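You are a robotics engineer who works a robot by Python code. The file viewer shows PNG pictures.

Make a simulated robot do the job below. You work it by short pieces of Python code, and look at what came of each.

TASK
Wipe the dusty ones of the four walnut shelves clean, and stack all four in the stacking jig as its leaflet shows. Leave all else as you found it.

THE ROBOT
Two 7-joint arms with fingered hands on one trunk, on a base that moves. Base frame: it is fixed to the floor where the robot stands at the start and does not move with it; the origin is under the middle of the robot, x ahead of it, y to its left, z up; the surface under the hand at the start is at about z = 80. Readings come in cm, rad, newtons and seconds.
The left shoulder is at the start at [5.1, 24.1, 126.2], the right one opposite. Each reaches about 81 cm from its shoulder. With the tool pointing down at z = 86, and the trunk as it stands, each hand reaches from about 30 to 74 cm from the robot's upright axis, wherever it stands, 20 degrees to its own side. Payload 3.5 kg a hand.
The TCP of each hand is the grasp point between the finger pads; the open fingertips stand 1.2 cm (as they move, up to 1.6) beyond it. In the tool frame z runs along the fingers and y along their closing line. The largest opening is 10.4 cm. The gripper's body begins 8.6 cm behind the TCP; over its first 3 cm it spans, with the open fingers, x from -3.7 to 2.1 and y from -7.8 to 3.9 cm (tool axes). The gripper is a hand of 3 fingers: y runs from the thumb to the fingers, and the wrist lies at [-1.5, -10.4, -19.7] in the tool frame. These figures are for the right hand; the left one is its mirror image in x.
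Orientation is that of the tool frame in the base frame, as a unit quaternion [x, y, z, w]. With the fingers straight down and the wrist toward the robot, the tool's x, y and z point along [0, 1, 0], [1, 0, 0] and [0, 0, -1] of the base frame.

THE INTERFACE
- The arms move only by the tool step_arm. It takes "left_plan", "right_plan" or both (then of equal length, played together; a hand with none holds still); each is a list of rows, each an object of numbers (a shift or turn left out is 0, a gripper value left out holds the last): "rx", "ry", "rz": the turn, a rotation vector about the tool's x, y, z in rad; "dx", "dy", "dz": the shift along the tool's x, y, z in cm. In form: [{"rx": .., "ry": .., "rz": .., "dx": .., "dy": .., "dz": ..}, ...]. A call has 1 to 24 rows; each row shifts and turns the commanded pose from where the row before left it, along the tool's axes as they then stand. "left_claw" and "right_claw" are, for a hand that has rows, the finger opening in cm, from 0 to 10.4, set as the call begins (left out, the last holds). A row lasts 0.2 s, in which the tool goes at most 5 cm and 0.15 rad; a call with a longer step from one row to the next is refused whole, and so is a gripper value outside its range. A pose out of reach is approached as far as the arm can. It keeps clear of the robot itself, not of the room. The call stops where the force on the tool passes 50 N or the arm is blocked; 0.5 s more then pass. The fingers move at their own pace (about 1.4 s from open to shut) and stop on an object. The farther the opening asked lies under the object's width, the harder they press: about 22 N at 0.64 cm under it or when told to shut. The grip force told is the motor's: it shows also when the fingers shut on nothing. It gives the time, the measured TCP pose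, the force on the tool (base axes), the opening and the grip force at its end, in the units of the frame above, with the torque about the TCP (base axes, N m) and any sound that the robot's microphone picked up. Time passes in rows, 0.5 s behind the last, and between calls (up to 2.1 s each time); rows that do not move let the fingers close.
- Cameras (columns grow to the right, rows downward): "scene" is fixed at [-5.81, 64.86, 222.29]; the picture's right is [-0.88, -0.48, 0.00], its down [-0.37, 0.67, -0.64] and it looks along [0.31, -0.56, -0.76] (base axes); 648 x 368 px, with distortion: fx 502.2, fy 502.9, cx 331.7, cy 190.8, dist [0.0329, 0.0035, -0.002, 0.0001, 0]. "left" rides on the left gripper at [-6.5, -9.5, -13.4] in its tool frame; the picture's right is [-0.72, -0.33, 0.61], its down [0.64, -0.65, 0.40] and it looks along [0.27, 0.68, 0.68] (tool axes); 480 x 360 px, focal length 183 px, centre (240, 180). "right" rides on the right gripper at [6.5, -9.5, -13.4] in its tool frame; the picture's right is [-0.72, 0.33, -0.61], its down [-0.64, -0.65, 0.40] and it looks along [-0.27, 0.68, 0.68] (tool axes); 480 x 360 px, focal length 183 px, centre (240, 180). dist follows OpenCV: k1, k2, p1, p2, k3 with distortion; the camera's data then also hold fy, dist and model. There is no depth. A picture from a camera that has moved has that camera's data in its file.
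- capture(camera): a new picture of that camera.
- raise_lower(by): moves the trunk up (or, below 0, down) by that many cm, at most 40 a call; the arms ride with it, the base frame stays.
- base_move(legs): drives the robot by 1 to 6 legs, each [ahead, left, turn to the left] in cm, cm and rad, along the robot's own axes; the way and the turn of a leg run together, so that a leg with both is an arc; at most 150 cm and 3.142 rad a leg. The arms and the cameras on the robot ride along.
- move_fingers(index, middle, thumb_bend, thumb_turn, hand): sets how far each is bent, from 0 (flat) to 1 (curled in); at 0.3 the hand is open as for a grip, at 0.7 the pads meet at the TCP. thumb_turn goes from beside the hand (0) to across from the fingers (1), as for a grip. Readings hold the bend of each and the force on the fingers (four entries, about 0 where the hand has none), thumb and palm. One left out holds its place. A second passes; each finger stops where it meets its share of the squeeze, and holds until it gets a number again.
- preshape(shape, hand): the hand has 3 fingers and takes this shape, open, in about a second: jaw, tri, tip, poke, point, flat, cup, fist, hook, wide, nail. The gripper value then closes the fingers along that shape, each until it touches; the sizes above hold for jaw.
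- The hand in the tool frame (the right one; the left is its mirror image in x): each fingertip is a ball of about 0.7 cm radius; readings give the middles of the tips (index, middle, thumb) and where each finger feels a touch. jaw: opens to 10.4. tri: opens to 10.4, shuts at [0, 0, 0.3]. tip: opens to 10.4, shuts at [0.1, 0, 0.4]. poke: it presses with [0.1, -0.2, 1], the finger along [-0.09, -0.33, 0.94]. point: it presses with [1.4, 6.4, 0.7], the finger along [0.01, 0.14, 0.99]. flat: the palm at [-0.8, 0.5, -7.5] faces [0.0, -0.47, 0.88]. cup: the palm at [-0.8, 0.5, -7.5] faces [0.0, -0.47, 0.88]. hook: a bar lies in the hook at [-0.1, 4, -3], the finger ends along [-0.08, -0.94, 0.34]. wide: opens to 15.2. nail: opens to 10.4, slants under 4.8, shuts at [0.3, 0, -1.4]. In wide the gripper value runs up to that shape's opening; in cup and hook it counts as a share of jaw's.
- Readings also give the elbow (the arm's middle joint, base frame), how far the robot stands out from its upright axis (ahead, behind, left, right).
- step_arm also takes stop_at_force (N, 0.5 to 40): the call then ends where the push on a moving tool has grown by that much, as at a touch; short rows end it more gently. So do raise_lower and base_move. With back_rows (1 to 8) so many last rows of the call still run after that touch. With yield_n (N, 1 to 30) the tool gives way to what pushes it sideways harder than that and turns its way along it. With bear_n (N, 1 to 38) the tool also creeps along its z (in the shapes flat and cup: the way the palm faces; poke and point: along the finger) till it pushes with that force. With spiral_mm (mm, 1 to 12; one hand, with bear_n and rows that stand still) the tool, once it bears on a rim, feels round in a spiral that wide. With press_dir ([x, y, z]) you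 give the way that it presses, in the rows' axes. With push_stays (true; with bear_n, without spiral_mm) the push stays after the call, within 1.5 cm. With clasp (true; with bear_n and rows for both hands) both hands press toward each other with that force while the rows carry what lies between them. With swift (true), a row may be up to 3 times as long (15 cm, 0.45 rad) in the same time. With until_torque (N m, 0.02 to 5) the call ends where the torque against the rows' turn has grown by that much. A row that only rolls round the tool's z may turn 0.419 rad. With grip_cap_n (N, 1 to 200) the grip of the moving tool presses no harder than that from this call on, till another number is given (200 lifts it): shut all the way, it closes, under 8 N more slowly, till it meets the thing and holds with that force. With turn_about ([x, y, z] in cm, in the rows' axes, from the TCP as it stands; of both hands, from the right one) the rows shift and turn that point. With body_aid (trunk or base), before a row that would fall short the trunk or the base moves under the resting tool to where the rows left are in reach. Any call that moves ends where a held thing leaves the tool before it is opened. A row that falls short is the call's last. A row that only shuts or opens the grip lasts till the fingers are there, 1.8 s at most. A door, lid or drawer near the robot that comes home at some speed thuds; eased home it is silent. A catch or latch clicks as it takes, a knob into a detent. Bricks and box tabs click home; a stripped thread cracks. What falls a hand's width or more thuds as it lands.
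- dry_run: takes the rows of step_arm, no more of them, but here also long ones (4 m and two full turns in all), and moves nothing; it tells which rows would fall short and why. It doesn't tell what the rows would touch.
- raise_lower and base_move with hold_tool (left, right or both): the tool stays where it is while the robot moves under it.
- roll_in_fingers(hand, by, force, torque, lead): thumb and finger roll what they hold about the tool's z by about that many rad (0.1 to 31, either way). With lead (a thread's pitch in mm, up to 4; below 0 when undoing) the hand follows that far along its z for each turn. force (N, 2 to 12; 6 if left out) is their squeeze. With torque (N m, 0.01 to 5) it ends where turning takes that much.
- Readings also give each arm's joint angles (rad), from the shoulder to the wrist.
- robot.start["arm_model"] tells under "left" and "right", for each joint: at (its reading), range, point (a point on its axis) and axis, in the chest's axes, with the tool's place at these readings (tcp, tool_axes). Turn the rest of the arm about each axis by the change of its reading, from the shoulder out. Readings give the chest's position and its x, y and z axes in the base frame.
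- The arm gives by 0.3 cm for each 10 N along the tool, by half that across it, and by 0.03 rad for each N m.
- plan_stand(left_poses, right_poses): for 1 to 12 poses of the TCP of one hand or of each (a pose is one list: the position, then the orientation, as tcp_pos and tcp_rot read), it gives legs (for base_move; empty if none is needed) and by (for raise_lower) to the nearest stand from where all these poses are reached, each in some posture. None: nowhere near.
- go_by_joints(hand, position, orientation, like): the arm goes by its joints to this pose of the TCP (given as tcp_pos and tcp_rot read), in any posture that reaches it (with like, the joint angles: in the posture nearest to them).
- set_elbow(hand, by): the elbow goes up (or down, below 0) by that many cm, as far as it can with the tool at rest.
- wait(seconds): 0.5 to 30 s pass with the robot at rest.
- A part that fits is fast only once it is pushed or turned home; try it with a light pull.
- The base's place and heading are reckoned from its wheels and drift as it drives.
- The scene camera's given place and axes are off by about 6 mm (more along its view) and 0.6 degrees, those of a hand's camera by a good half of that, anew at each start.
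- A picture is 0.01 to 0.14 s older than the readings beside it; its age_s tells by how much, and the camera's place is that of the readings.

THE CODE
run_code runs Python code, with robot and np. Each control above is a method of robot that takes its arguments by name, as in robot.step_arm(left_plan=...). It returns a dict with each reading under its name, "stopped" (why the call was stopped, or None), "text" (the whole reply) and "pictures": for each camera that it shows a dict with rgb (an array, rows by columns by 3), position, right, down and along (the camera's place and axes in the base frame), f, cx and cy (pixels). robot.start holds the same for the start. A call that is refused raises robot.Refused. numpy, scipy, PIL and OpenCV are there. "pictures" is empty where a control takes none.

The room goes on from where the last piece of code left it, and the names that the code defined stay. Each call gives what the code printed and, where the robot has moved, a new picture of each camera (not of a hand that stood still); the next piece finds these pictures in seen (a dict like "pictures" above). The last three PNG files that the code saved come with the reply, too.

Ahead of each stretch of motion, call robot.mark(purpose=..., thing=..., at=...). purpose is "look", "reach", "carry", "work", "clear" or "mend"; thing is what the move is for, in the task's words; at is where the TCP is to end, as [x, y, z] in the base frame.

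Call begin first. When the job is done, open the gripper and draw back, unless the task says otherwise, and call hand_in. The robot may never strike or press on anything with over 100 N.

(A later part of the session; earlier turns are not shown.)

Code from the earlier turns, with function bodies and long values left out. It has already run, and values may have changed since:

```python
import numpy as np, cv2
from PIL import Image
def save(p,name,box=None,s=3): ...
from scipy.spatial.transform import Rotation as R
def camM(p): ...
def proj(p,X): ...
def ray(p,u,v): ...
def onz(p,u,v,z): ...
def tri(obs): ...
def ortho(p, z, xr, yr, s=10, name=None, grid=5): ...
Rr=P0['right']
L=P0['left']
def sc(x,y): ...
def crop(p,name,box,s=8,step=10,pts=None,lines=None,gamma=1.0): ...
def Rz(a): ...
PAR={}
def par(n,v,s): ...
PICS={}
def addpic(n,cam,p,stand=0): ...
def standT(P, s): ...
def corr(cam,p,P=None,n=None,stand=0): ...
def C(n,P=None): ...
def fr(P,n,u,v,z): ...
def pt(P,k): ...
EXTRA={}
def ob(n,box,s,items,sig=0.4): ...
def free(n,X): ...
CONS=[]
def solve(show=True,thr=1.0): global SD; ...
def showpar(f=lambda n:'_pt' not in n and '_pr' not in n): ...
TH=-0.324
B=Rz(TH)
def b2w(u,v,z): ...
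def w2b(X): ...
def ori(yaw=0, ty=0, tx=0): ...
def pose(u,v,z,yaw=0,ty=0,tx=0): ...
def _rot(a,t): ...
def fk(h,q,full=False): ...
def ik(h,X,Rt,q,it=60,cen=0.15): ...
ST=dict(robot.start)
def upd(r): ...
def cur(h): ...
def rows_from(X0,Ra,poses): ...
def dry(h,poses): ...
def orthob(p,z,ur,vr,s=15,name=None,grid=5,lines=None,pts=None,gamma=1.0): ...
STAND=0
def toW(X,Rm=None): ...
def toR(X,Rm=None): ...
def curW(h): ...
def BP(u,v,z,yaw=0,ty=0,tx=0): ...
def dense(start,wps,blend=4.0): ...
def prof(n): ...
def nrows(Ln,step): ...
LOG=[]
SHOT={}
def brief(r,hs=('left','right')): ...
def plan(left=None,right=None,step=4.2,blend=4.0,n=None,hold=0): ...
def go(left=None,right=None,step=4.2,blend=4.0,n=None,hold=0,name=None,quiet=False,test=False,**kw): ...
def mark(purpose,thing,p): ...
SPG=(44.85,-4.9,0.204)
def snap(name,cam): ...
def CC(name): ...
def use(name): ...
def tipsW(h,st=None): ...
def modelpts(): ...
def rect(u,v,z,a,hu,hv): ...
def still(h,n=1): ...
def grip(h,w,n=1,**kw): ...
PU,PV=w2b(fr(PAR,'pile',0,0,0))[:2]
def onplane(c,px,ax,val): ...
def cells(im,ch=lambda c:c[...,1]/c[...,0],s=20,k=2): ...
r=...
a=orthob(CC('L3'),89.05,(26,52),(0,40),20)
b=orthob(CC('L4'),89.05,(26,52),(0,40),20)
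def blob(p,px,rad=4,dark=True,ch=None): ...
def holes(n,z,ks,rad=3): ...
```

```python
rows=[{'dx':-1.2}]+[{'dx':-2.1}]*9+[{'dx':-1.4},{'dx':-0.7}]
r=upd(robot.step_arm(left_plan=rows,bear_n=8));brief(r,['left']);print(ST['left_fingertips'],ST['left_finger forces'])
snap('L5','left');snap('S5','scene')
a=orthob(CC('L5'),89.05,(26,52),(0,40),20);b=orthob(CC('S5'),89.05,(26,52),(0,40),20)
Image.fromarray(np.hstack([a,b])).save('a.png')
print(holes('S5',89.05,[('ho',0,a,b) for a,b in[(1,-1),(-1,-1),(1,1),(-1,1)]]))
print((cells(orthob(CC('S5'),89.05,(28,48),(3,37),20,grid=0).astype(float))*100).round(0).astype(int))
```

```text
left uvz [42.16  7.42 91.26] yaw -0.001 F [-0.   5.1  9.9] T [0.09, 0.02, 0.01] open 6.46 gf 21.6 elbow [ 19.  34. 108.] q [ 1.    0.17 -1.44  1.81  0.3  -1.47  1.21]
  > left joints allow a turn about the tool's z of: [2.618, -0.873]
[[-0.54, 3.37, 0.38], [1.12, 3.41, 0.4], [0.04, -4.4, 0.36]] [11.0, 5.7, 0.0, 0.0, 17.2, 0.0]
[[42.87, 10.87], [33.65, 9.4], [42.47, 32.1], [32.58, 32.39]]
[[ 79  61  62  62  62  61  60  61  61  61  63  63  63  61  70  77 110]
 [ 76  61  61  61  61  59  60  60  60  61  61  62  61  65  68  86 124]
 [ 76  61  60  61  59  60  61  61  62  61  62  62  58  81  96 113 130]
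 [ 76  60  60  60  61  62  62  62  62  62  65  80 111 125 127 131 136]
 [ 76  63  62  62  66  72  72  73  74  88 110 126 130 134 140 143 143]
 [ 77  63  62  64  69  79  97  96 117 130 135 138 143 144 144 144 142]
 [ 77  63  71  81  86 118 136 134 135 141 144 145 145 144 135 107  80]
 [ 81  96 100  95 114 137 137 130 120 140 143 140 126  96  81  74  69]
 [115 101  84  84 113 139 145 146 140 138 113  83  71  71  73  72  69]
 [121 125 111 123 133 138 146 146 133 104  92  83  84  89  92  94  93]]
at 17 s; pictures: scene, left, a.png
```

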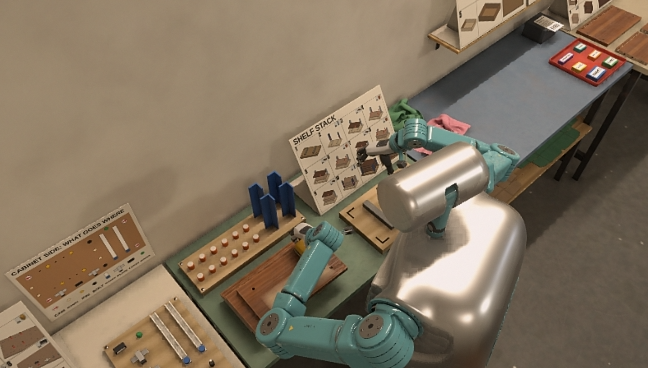

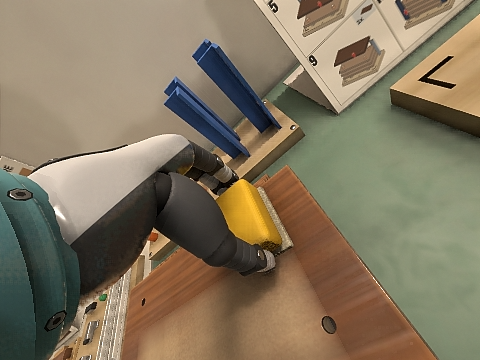

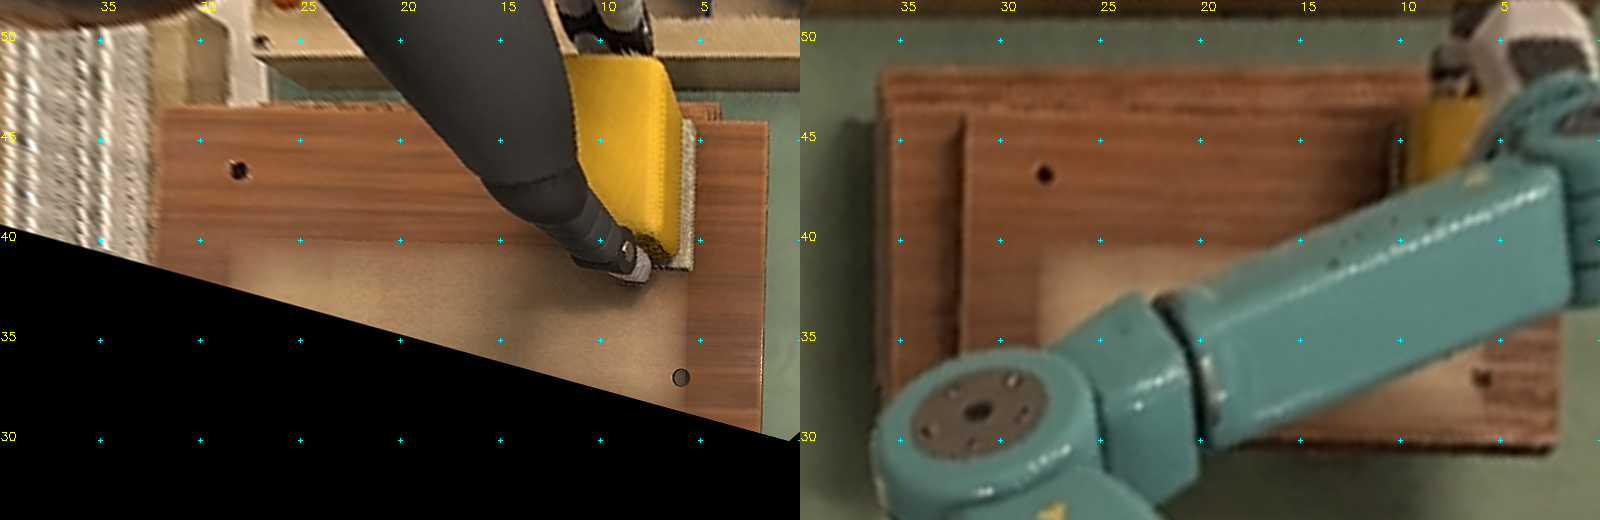

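```python
def wipe(path,N,step=2.2,pre=0,blend=1.5):
    X,Rm=curW('left');z=X[2]
    pl=plan(left=[(b2w(u,v,z),Rm) for u,v in path],step=step,blend=blend)['left_plan']
    pl=[{'dx':0.0}]*pre+pl
    k=int(np.ceil(len(pl)/24)); cuts=np.linspace(0,len(pl),k+1).round().astype(int)
    for a,b in zip(cuts[:-1],cuts[1:]):
        r=upd(robot.step_arm(left_plan=pl[a:b],bear_n=N));LOG.append(r)
        if r['stopped']:break
    brief(r,['left']);return r
def shp(cu,cv,a): return lambda du,dv:tuple(np.array([cu,cv])+(Rz(a)@[du,dv,0])[:2])
sh=shp(38.2,16.9,-0.024)
mark('work','dusty shelf',BP(*sh(-3.15,12.8),91.3))
wipe([sh(3.9,-12.6),sh(-3.15,-12.6),sh(-3.15,12.8)],5.5,pre=2)
snap('L6','left');snap('S6','scene')
a=orthob(CC('L6'),89.05,(26,52),(0,40),20);b=orthob(CC('S6'),89.05,(26,52),(0,40),20)
Image.fromarray(np.hstack([a,b])).save('a.png')
```

```text
left uvz [35.24 29.2  91.46] yaw -0.004 F [-0.2 -1.5  5.2] T [-0.02, -0.02, -0.02] open 6.44 gf 22.0 elbow [  5.  51. 113.] q [ 0.91  0.94 -1.3   2.19  0.46 -1.12  1.02]
  > left joints allow a turn about the tool's z of: [3.84, -1.047]
at 22 s; pictures: scene, left, a.png
```

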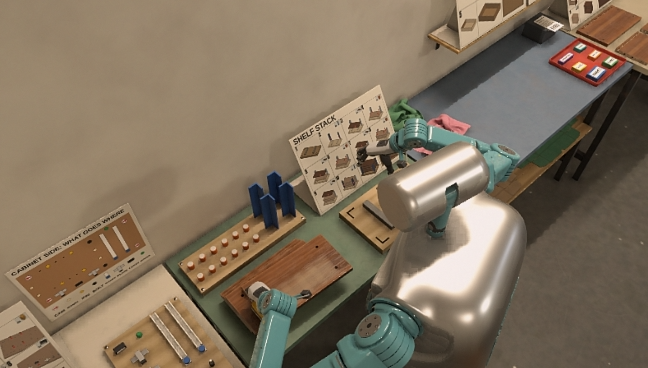

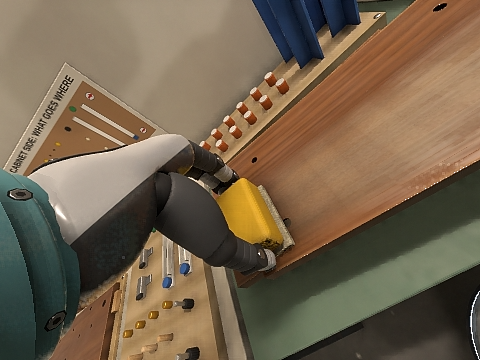

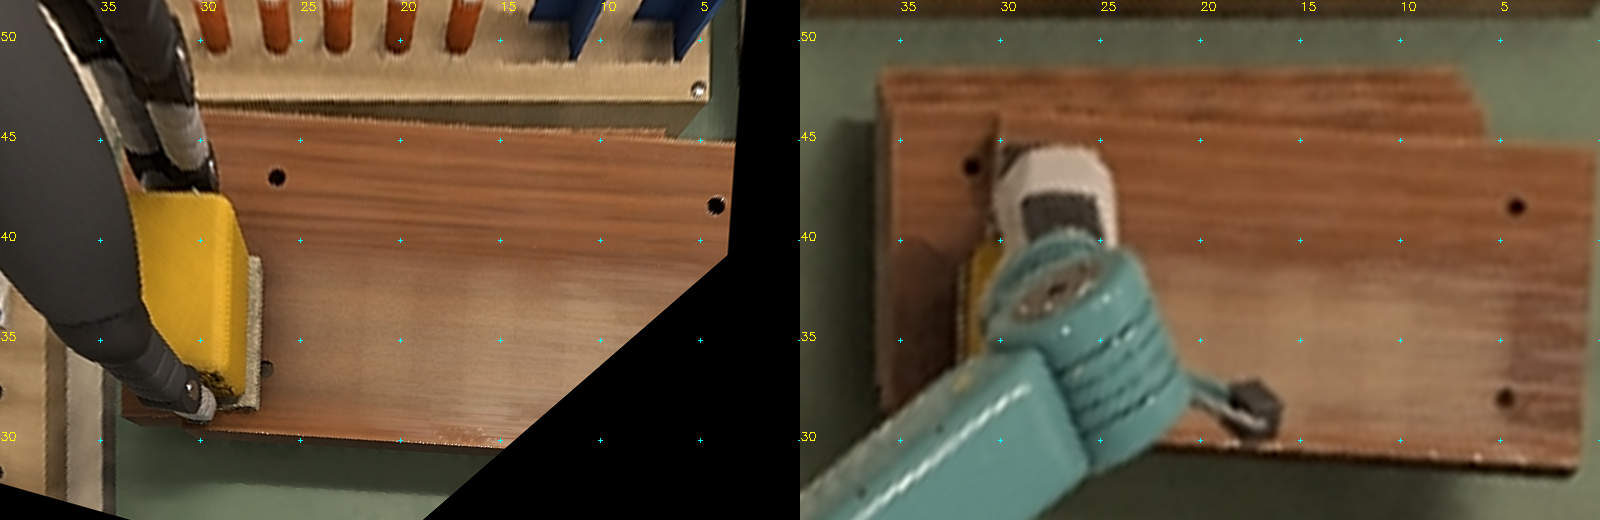

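```python
sh=shp(37.6,15.43,-0.063)
mark('work','dusty shelf',BP(*sh(-3.3,-12.3),91.3))
wipe([sh(-3.3,12),sh(-3.3,-12.3)],4.8,step=1.9)
snap('S7','scene');snap('L7','left')
a=orthob(CC('L7'),89.05,(26,52),(-3,37),20);b=orthob(CC('S7'),89.05,(26,52),(-3,37),20)
Image.fromarray(np.hstack([a,b])).save('a.png')
```

```text
left uvz [33.67  3.74 91.53] yaw 0.0 F [1.2 0.5 3.6] T [-0.01, -0.01, 0.04] open 6.44 gf 22.4 elbow [ 16.  31. 103.] q [ 0.8   0.12 -1.45  2.04  0.09 -1.72  1.23]
  > left joints allow a turn about the tool's z of: [4.363, -0.349]
at 25 s; pictures: scene, left, a.png
```

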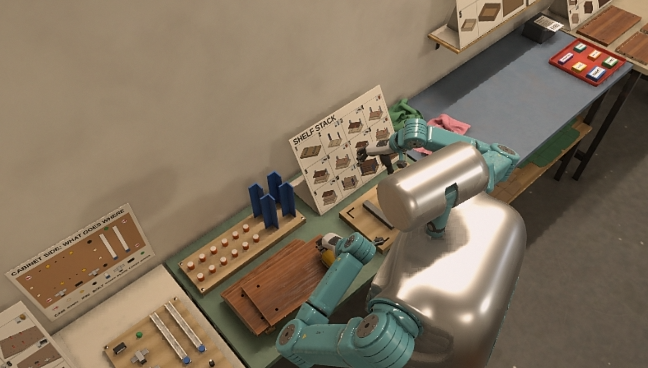

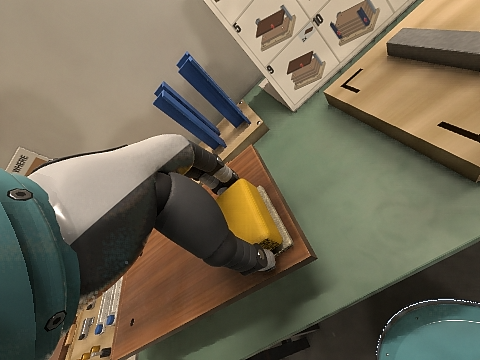

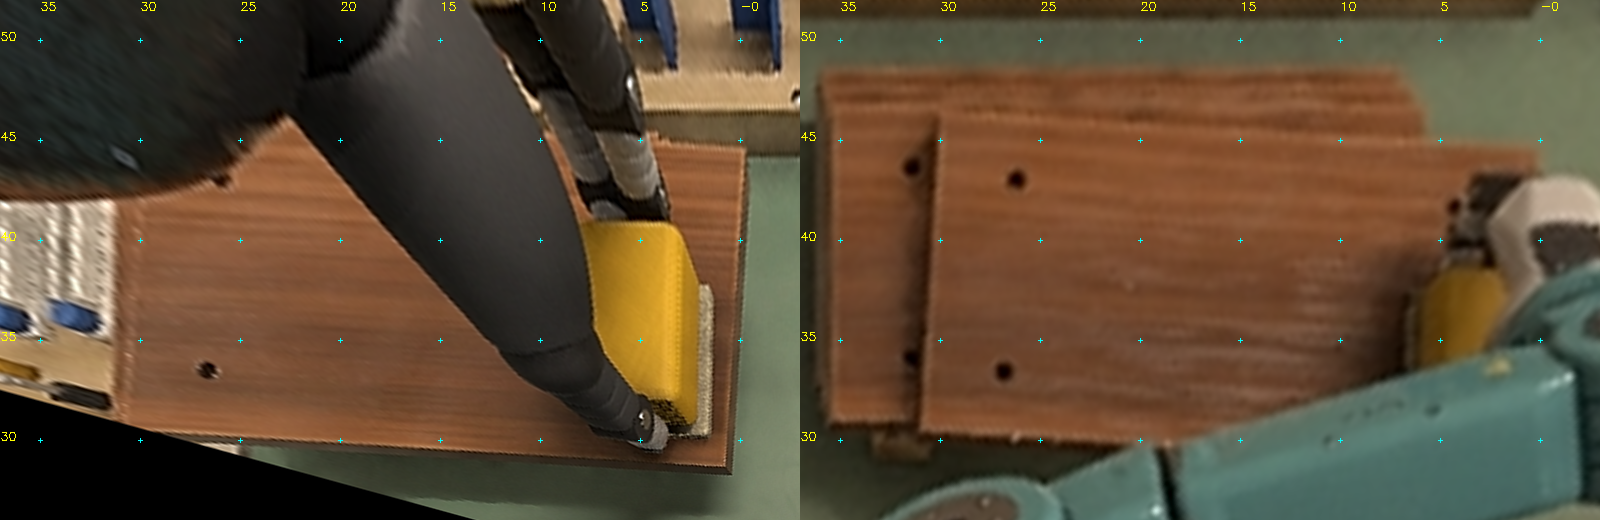

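```python
def shelfimg(c,cu,cv,a,z,s=20,m=1):
    du=np.arange(8+m,-8-m,-1/s);dv=np.arange(15+m,-15-m,-1/s);V,U=np.meshgrid(dv,du)
    pts=(np.stack([U.ravel(),V.ravel(),0*U.ravel()],1)@Rz(a).T+[cu,cv,z])@B.T
    uv=proj(c,pts).astype(np.float32)-0.5
    dep=(pts-np.array(c['position']))@np.array(c['along']); uv[dep<1]=-100
    return cv2.remap(np.asarray(c['rgb']).astype(np.uint8),uv[:,0].reshape(U.shape),uv[:,1].reshape(U.shape),cv2.INTER_LINEAR)
def dustmap(names,cu,cv,a,z,out='a.png',pr=True):
    ims=[]
    for n in names:
        im=shelfimg(CC(n),cu,cv,a,z); f=cv2.GaussianBlur(im.astype(float),(0,0),4)+1e-3
        q=f[...,2]/f[...,0]; col=cv2.applyColorMap(np.clip((q-0.25)/0.4*255,0,255).astype(np.uint8),cv2.COLORMAP_JET)[...,::-1]
        ims.append(np.vstack([im,col]))
        if pr: print(n);print((cells(im[20:-20,20:-20].astype(float)+1e-3,lambda c:c[...,2]/c[...,0])*100).round(0).astype(int))
    Image.fromarray(np.hstack(ims)).save(out)
dustmap(['L7','S7'],37.6,15.43,-0.063,89.05)
```

```text
L7
[[88 72 51 43 50 87 89 89 89 86 59 70 69 39 40]
 [54 44 42 40 40 54 87 88 88 88 67 58 58 40 38]
 [43 40 42 43 42 40 56 87 89 88 86 24 20 23 40]
 [44 45 45 44 42 42 41 59 87 89 88 29 18 19 43]
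 [47 48 46 45 42 42 42 42 59 87 88 36 18 19 46]
 [49 49 48 47 44 44 45 44 46 62 85 66 22 20 44]
 [49 47 46 46 44 44 43 43 44 45 54 79 65 26 43]
 [44 43 42 42 43 40 39 41 40 40 42 46 60 62 45]]
S7
[[ 38  37  34  34  35  35  35  37  36  37  38  38  40  42  51]
 [ 38  34  33  34  35  36  36  37  38  36  35  36  38  53  73]
 [ 36  34  37  39  38  37  38  39  38  36  37  39  41  55  68]
 [ 38  39  40  40  41  41  38  38  38  43  44  42  29  21  55]
 [ 41  43  42  41  39  39  40  41  41  47  47  35  17  20  67]
 [ 43  43  44  44  46  48  48  46  50  50  46  40  53  75  98]
 [ 41  41  42  43  43  45  45  47  48  57  84 110 125 126 129]
 [ 39  40  40  40  40  44  46  69  93 112 120 127 131 135 136]]
at 25 s; pictures: a.png
```

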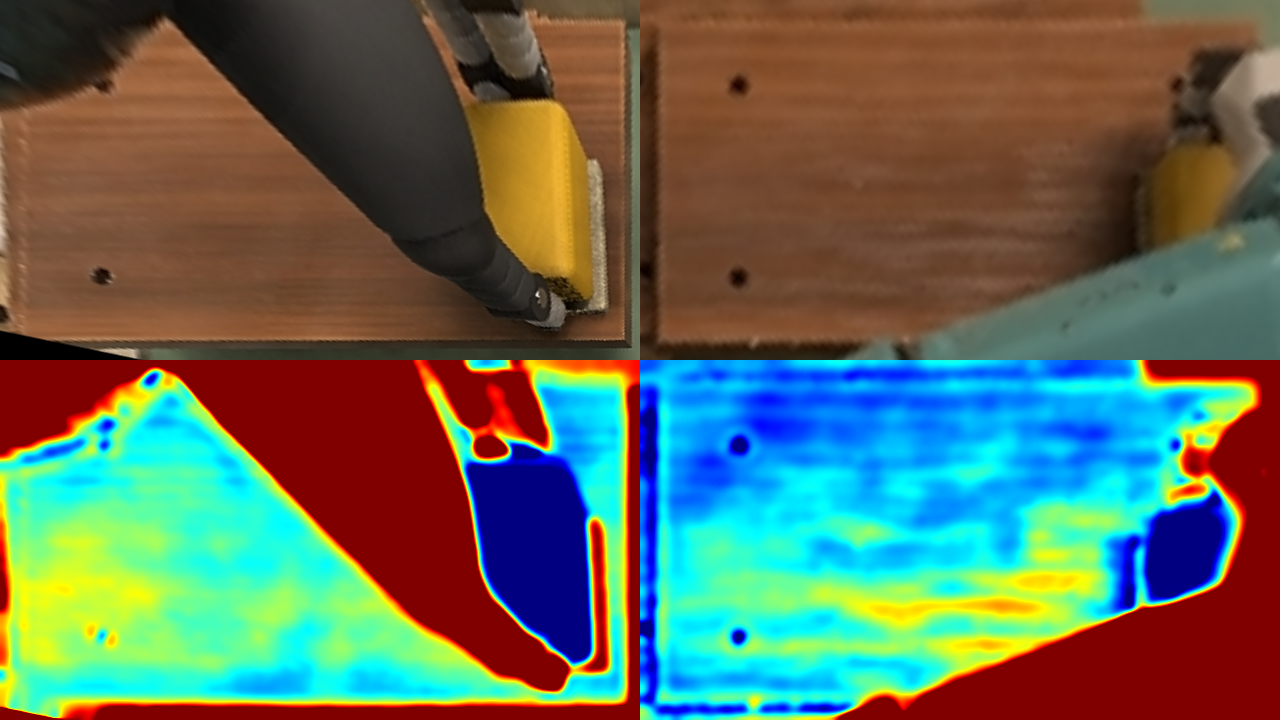

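```python
mark('work','dusty shelf',BP(*sh(-1,-12.6),91.3))
wipe([sh(-3.9,-5),sh(-3.9,3.5),sh(-0.8,3.5),sh(-0.8,-12.6)],4.8,step=1.9)
mark('carry','sponge',BP(SPG[0]+0.1,SPG[1],82.4))
X,Rm=curW('left');b=w2b(X)
go(left=[(b2w(b[0],b[1],95),Rm),BP(SPG[0]+0.1,SPG[1]-0.4,94,0.15,0,-0.04),BP(SPG[0]+0.1,SPG[1]-0.1,83.6,SPG[2],0,-0.04)],blend=2.5)
snap('S8','scene');snap('L8','left');snap('R8','right')
dustmap(['S8','R8'],37.6,15.43,-0.063,89.05,pr=False)
```

```text
left uvz [36.1   2.95 91.4 ] yaw 0.001 F [0.5 2.6 4.2] T [0.01, -0.02, 0.01] open 6.41 gf 22.2 elbow [ 16.  30. 103.] q [ 0.78  0.07 -1.39  1.95  0.08 -1.68  1.16]
  > left joints allow a turn about the tool's z of: [3.316, -0.524]
left uvz [45.04 -5.23 83.42] yaw 0.205 F [ 0.1 -0.1  0.3] T [-0.02, 0.03, 0.01] open 6.41 gf 22.0 elbow [ 21.  18. 108.] q [ 0.95 -0.37 -1.63  1.04  0.21 -1.34  1.49]
  > left joints allow a turn about the tool's z of: [1.222, 0.0]
at 32 s; pictures: scene, left, a.png
```

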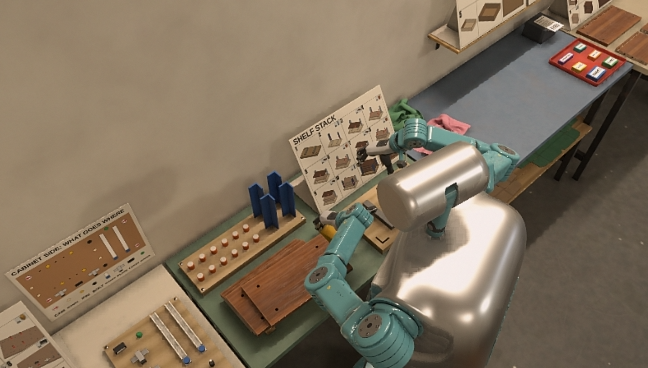

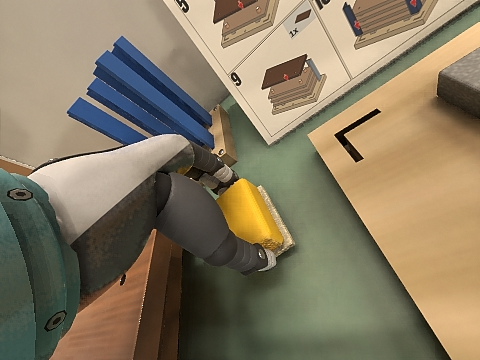

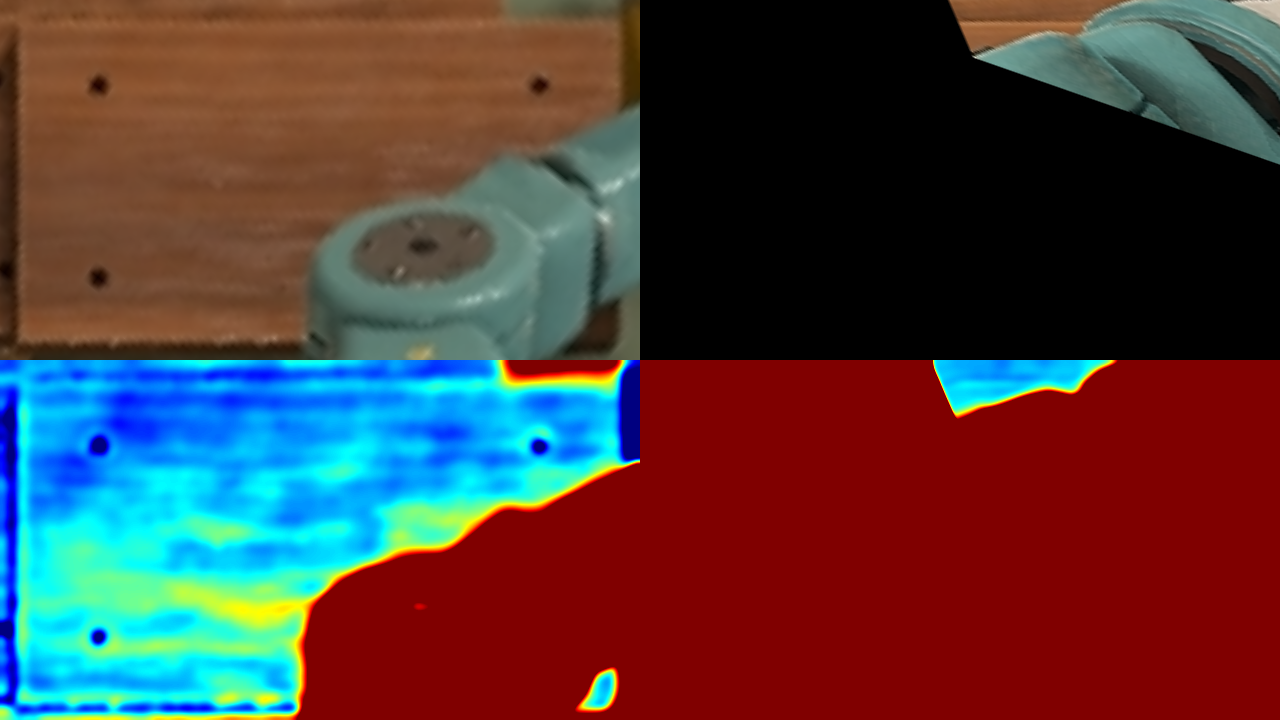

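```python
r=upd(robot.step_arm(left_plan=[{'dz':0.5},{'dz':0.4},{'dz':0.3},{'dz':0.2}],stop_at_force=2));brief(r,['left'])
mark('clear','sponge',BP(38,32,97))
grip('left',10.4)
snap('L9','left');snap('R9','right')
crop(CC('R9'),'a.png',(230,140,310,200),14,pts=tipsW('right'))
crop(CC('R9'),'b.png',(185,240,245,300),14,pts=tipsW('right'))
```

```text
STOPPED: stopped in row 4 (left hand): the force on the tool changed by as much as was asked; the commanded pose now lies on the row's line, as far along as the tool got
left uvz [44.93 -5.15 82.29] yaw 0.204 F [ 0.2 -0.3  1.4] T [-0.02, -0.03, 0.02] open 6.41 gf 22.1 elbow [ 21.  18. 109.] q [ 0.97 -0.38 -1.7   1.01  0.25 -1.3   1.54]
  > left joints allow a turn about the tool's z of: [1.222, 0.0]
  > stopped in row 4 (left hand): the force on the tool changed by as much as was asked; the commanded pose now lies on the row's line, as far along as the tool got
left uvz [44.93 -5.15 82.29] yaw 0.204 F [-0.7  0.1 -0.4] T [0.0, 0.02, -0.02] open 9.78 gf 0.0 elbow [ 21.  18. 109.] q [ 0.97 -0.38 -1.7   1.01  0.25 -1.3   1.54]
  > left joints allow a turn about the tool's z of: [1.222, 0.0]
  tips [[-0.61, 5.99, 0.29], [1.07, 5.88, 0.43], [-0.09, -5.85, 0.08]] ff [0.0, 0.0, 0.0, 0.0, 0.1, 0.0]
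at 39 s; pictures: scene, left, a.png, b.png
```

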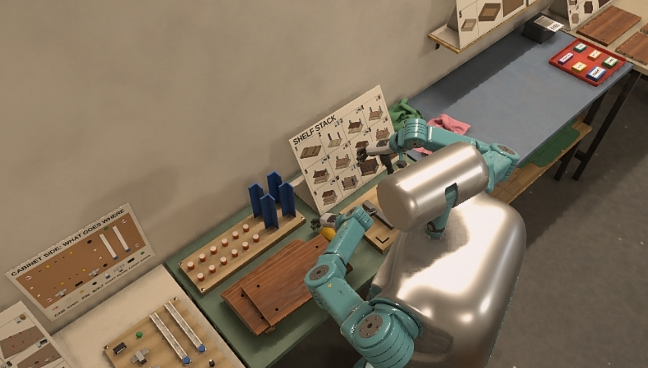

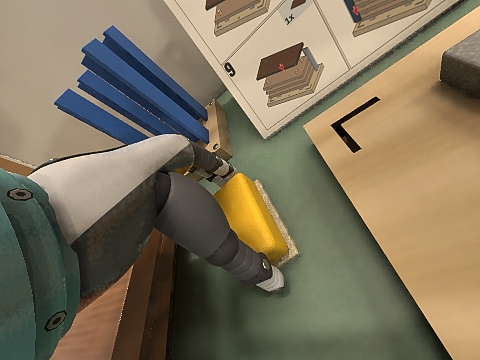

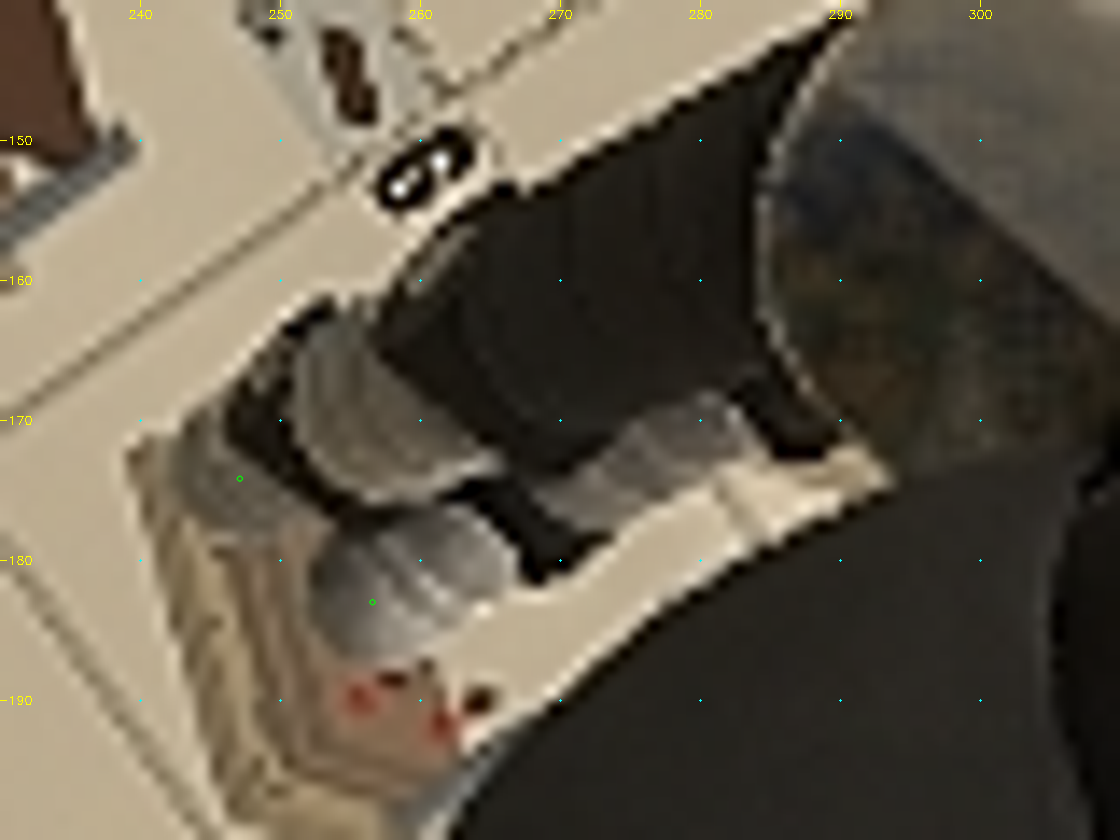

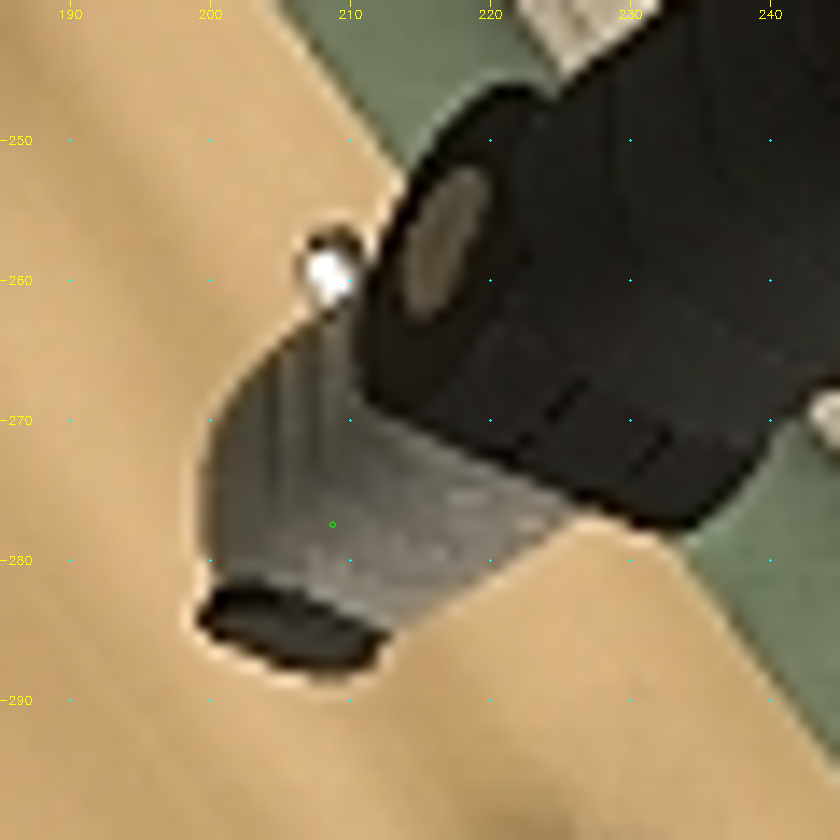

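```python
for n,v in SHOT.items():
    if isinstance(v[0],str) and v[0]!='scene':
        cam,p,st,s=v;X=np.array(st[cam+'_tcp_pos']);Rm=R.from_quat(st[cam+'_tcp_rot']).as_matrix()
        print(n,X,(Rm.T@(p['position']-X)).round(2),(Rm.T@p['along']).round(4),(Rm.T@p['right']).round(4))
print(robot.capture(camera='right')['text'])
```

```text
L1 [ 40.75 -18.95  89.88] [ -6.46  -9.49 -13.49] [0.269  0.6811 0.681 ] [-0.7188 -0.3287  0.6127]
R1 [ 34.36 -37.61 100.91] [  6.66  -9.26 -13.56] [-0.2689  0.6841  0.678 ] [-0.7166  0.3283 -0.6155]
L2 [43.35 -3.25 91.58] [ -6.42  -9.49 -13.32] [0.2675 0.6823 0.6803] [-0.7205 -0.3273  0.6114]
R2 [ 34.33 -37.62 100.9 ] [  6.64  -9.26 -13.57] [-0.2686  0.6843  0.678 ] [-0.717   0.3281 -0.6151]
L3 [50.36 17.98 91.44] [ -6.33  -9.56 -13.5 ] [0.2671 0.6848 0.6779] [-0.7176 -0.3282  0.6142]
L4 [49.41 14.53 91.48] [ -6.55  -9.59 -13.38] [0.2703 0.6816 0.6799] [-0.7185 -0.3273  0.6138]
L5 [42.33 -6.39 91.26] [ -6.44  -9.36 -13.55] [0.2712 0.6811 0.6801] [-0.7183 -0.3271  0.614 ]
L6 [42.7  16.46 91.46] [ -6.32  -9.5  -13.39] [0.2678 0.6838 0.6788] [-0.7193 -0.3268  0.6129]
L7 [33.11 -7.17 91.53] [ -6.55  -9.34 -13.36] [0.269  0.6809 0.6812] [-0.7206 -0.327   0.6114]
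L8 [ 41.03 -19.3   83.42] [ -6.38  -9.59 -13.28] [0.2704 0.6832 0.6783] [-0.7181 -0.3261  0.6147]
R8 [ 34.42 -37.45 100.91] [  6.52  -9.4  -13.33] [-0.2715  0.6841  0.6769] [-0.7166  0.3259 -0.6167]
L9 [ 40.95 -19.18  82.29] [ -6.43  -9.53 -13.44] [0.2687 0.6816 0.6807] [-0.7185 -0.3287  0.6129]
R9 [ 34.42 -37.46 100.91] [  6.55  -9.38 -13.32] [-0.2733  0.6833  0.677 ] [-0.7176  0.3239 -0.6165]
taken
at 41 s; pictures: none, as the robot has not moved
```

```python
print(Rr['position'],Rr['along'],Rr['right'])
for n in('R1','R2','R8','R9'): p=SHOT[n][1];print(n,p['position'],p['along'],p['right'],SHOT[n][2]['right_joint angles'],SHOT[n][2]['chest position'],SHOT[n][2]['robot x, y, heading'])
print([ (r['right_tcp_pos']) for r in LOG])
```

```text
[ 25.1  -30.99 114.49] [ 0.6841 -0.267  -0.6788] [ 0.3283 -0.7183  0.6134]
R1 [ 25.1  -30.99 114.49] [ 0.6841 -0.267  -0.6788] [ 0.3283 -0.7183  0.6135] [-0.377, 0.963, 0.534, 2.466, 0.897, -1.403, 0.483] [3.13, 0.01, 126.35] [0.15, 0.05, -0.001]
R2 [ 25.07 -31.02 114.49] [ 0.6843 -0.2667 -0.6788] [ 0.3281 -0.7187  0.6131] [-0.377, 0.963, 0.534, 2.466, 0.897, -1.403, 0.483] [3.1, -0.01, 126.35] [0.15, 0.05, -0.001]
R8 [ 25.02 -30.97 114.26] [ 0.6841 -0.2696 -0.6777] [ 0.3259 -0.7183  0.6147] [-0.377, 0.963, 0.534, 2.466, 0.897, -1.403, 0.483] [3.06, -0.02, 126.3] [0.15, 0.05, -0.001]
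R9 [ 25.02 -30.97 114.25] [ 0.6841 -0.2694 -0.6778] [ 0.3259 -0.7184  0.6145] [-0.377, 0.963, 0.536, 2.468, 0.899, -1.405, 0.483] [3.08, -0.02, 126.23] [0.15, 0.05, -0.001]
[[34.36, -37.61, 100.91], [34.35, -37.61, 100.91], [34.34, -37.6, 100.92], [34.36, -37.6, 100.91], [34.47, -37.41, 101.03], [34.42, -37.43, 100.92], [34.41, -37.43, 100.92], [34.42, -37.45, 100.91], [34.42, -37.46, 100.91]]
at 41 s; pictures: none, as the robot has not moved
```

```python
def track(pa,pb,px,k=14):
    g=lambda p:cv2.cvtColor(np.asarray(p['rgb']).astype(np.uint8),cv2.COLOR_RGB2GRAY)
    q,st,er=cv2.calcOpticalFlowPyrLK(g(pa),g(pb),np.float32(px).reshape(-1,1,2),None,winSize=(k,k),maxLevel=1,criteria=(3,50,0.001))
    return q.reshape(-1,2)-np.array(px)
px=[(156,190),(18,264),(256,329),(268,76),(230,108),(195,137),(209,259)]
pa,pb=SHOT['R1'][1],SHOT['R9'][1]
print(track(pa,pb,px).round(2))
Xs=[onz(pa,*q,82.6 if q[1]>180 else 95) for q in px];print((proj(pb,Xs)-np.array(px)).round(2))
```

```text
[[ 0.1   0.04]
 [-0.05  0.02]
 [ 0.06  0.09]
 [-0.04  0.09]
 [ 0.03  0.06]
 [ 0.01  0.08]
 [-0.06 -0.1 ]]
[[ 0.29 -0.85]
 [-0.25 -0.6 ]
 [ 0.82 -0.67]
 [ 0.12 -0.92]
 [ 0.42 -1.16]
 [ 0.6  -1.31]
 [ 0.61 -0.69]]
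at 41 s; pictures: none, as the robot has not moved
```

```python
def _mount():
    ts=[];Ms=[]
    for n,v in SHOT.items():
        if isinstance(v[0],str) and v[0]!='scene':
            cam,p,st,s=v;X=np.array(st[cam+'_tcp_pos']);Rm=R.from_quat(st[cam+'_tcp_rot']).as_matrix()
            M=camM(p)@Rm
            if cam=='left': M=np.diag([-1,1,1])@M@np.diag([-1,1,1])
            Ms.append(M)
    U,_,V=np.linalg.svd(np.mean(Ms,0));M=U@V
    return {'right':(np.array([6.5,-9.47,-13.41]),M),'left':(np.array([-6.5,-9.47,-13.41]),np.diag([-1,1,1])@M@np.diag([-1,1,1]))}
MNT=_mount();print(MNT['right'][1].round(4))
def fuse(cam,p,st):
    if cam=='scene': return p
    X=np.array(st[cam+'_tcp_pos']);Rm=R.from_quat(st[cam+'_tcp_rot']).as_matrix();t,M=MNT[cam]
    q=dict(p);q['position']=(np.array(p['position'])+X+Rm@t)/2
    U,_,V=np.linalg.svd(camM(p)+M@Rm.T);q['right'],q['down'],q['along']=U@V;return q
for n,v in list(SHOT.items()):
    if isinstance(v[0],str): SHOT[n]=(v[0],fuse(v[0],v[1],v[2]),v[2],v[3])
def snap(name,cam):
    r=robot.capture(camera=cam); upd(r); p=fuse(cam,r['pictures'][cam],ST); SHOT[name]=(cam,p,dict(ST),STAND); return p
def addpic(n,cam,p,stand=0):
    PICS[n]=(cam,p,stand)
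    for i in range(3): par(f'{n}_pt{i}',0,0.09 if cam!='scene' else 1e-4); par(f'{n}_pr{i}',0,0.002 if cam!='scene' else 1e-5)
addpic('R0','right',fuse('right',Rr,robot.start));addpic('L0','left',fuse('left',L,robot.start));use('L1')
def tcp_of(n,P=None):
    P=P or PAR
    if n in PICS: cam,p,s=PICS[n]
    else: cam,p,_,s=SHOT[n]
    M=camM(p);pos=np.array(p['position'])
    if n in PICS:
        pos=pos+np.array([P[f'{n}_pt{i}'] for i in range(3)])@M; M=R.from_rotvec([P[f'{n}_pr{i}'] for i in range(3)]).as_matrix()@M
    t,M0=MNT[cam];Rm=M.T@M0;X=pos-Rm@t
    Q,tt=standT(P,s);return Q@X+tt,Q@Rm
def _tool(P,k): X,Rm=tcp_of(k[1],P);return X+Rm@np.array(k[2])
EXTRA['tool']=_tool
ob('R0',(0,0),1,[(('tool','R0',(0.6,5.9,0.3)),(247.3,173.5)),(('tool','R0',(-1.1,5.9,0.4)),(257.3,182.0)),(('tool','R0',(0,-5.95,0.2)),(208.3,277.5))],0.9)
ob('L1',(0,0),1,[(('tool','L1',(-0.6,5.9,0.3)),(232.7,173.3)),(('tool','L1',(1.1,5.9,0.4)),(222.7,182.7)),(('tool','L1',(0,-5.95,0.2)),(274.7,282.5))],0.9)
CONS.append(lambda P:(P['pile_z']-(91.45-2.25))/0.4)
solve();showpar()
g=w2b(pt(PAR,('g',0,1,0,0,1)));print(g)
go(right=[BP(55,-8,104,0.1),BP(g[0]-0.3,g[1]+1.9,101.5,0)],test=True)
```

```text
[[-0.7183  0.3272 -0.614 ]
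 [-0.6414 -0.6533  0.4023]
 [-0.2695  0.6828  0.6791]]
rms 0.24152888375509088
scene_t0=-0.039±0.505; scene_r0=0.009±0.003; scene_t1=-0.026±0.494; scene_r1=0.003±0.003; scene_t2=0.346±0.622; scene_r2=0.001±0.003; left_t0=0.068±0.065; left_r0=0.004±0.003; left_t1=-0.060±0.078; left_r1=0.002±0.003; left_t2=0.262±0.108; left_r2=0.002±0.002; right_t0=-0.120±0.073; right_r0=0.000±0.003; right_t1=0.028±0.088; right_r1=-0.002±0.003; right_t2=-0.353±0.115; right_r2=-0.006±0.003; pb_x=65.654±0.183; pb_y=-3.472±0.139; pb_a=-0.324±0.003; jig_x=27.710±0.115; jig_y=-42.098±0.165; jig_a=-0.326±0.004; pile_x=42.276±0.124; pile_y=7.071±0.142; pile_a=-0.326±0.004; pb_z=82.270±0.184; sp_h=2.245±0.090; sp_du=5.584±0.050; sp_dv=4.285±0.023; sp_u=-0.062±0.072; sp_v=18.396±0.098; scr_u=6.254±0.055; scr_v=20.279±0.094; g_u=-0.857±0.079; g_v=-11.499±0.091; g_du=6.192±0.058; g_dv=7.498±0.042; g_h=16.135±0.089; g_w=3.299±0.032; jig_z=82.511±0.231; sl_u=8.748±0.066; sl_v=15.755±0.126; jg_u=10.509±0.078; jg_v=17.560±0.132; sh_u=8.035±0.068; sh_v=15.079±0.074; sh_t=1.593±0.025; ho_u=4.869±0.056; ho_v=11.067±0.058; pile_z=88.988±0.151; stag=1.808±0.018
[62.49205652 -1.38734265 98.40451847]
9 rows
every row is in reach
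right fingertips at the last pose, as now bent (base frame): [[64.9, -20.7, 101.3], [64.4, -22.3, 101.2], [53.6, -17.5, 101.4]]
at 44 s; pictures: scene
```

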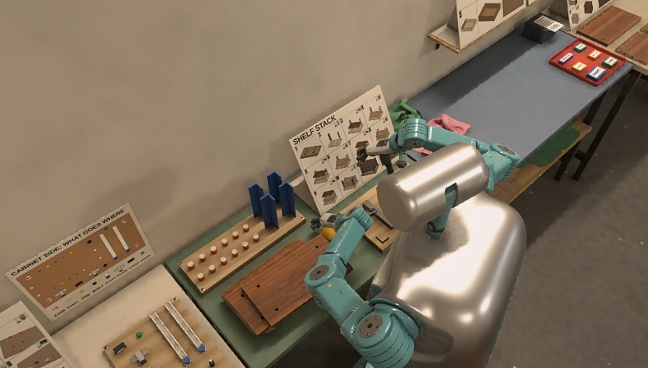

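```python
def plan1(h,wps,frm=None,step=4.2,blend=4.0,n=None):
    s=toR(*frm) if frm is not None else cur(h)
    f,Ln=dense(s,[toR(*p) for p in wps],blend); n=n or nrows(Ln,step)
    return rows_from(*s,[f(t*Ln) for t in prof(n)])
Z=lambda n:[{'dx':0.0} for _ in range(n)]
def run(left=None,right=None,quiet=False,**kw):
    pl={h+'_plan':p for h,p in(('left',left),('right',right)) if p is not None}
    N=max(len(p) for p in pl.values()); pl={h:p+Z(N-len(p)) for h,p in pl.items()}
    k=int(np.ceil(N/24)); cuts=np.linspace(0,N,k+1).round().astype(int)
    for a,b in zip(cuts[:-1],cuts[1:]):
        r=upd(robot.step_arm(**{h:p[a:b] for h,p in pl.items()},**kw)); LOG.append(r)
        if r['stopped']: break
    if not quiet: brief(r,[h[:-5] for h in pl])
    return r
lp=plan1('left',[BP(44.9,-5.1,95,0.2,0,-0.04),BP(40,12,98,0.1,-0.1),BP(37.2,31.5,96,0,-0.25)])
rp=Z(6)+plan1('right',[BP(55,-8,104,0.1),BP(g[0]-0.3,g[1]+1.9,101.5,0)])
print(len(lp),len(rp))
mark('reach','corner guard',BP(g[0]-0.3,g[1]+1.9,97.8))
run(lp,rp,right_claw=1.7)
print(ST['right_fingertips'])
snap('R10','right');snap('L10','left');snap('S10','scene')
def gpoly(u,v,z,a=0,w=3.3,t=0.4):
    # L outline; outer corner at (u,v); a=0: legs run toward -u and +v
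    return [b2w(*(np.array([u,v,z])+Rz(a)@np.array([x,y,0]))) for x,y in[(0,0),(0,w),(-t,w),(-t,t),(-w,t),(-w,0),(0,0)]]
def rackpolys():
    o=[]
    for a in(0,1):
        for b in(0,1):
            for t in(0,1):
                q=w2b(pt(PAR,('g',a,b,0,0,t)));o.append(gpoly(*q,PAR['pb_a']-TH))
    return o
crop(CC('R10'),'a.png',(130,130,330,330),6,pts=modelpts()+tipsW('right'),lines=rackpolys())
dustmap(['L10','S10'],37.6,15.43,-0.063,89.0,'b.png',pr=False)
```

```text
14 15
left uvz [37.   31.76 95.75] yaw 0.003 F [0.  0.9 0.9] T [0.0, 0.0, -0.02] open 9.78 gf 0.2 elbow [  3.  53. 118.] q [ 1.08  1.07 -1.29  2.08  0.93 -0.86  0.86]
right uvz [ 62.29   0.38 101.61] yaw -0.001 F [-0.2 -0.3  0.7] T [-0.02, 0.01, 0.0] open 1.75 gf 0.0 elbow [ 38. -23. 110.] q [ 0.98  0.37 -0.69  1.6   0.3  -1.7   0.9 ]
  > left joints allow a turn about the tool's z of: [3.316, -2.269]
  > right joints allow a turn about the tool's z of: [0.698, -2.094]
[[0.64, 1.64, 0.34], [-1.07, 1.6, 0.37], [-0.01, -1.62, 0.38]]
at 49 s; pictures: scene, right, left, a.png, b.png
```

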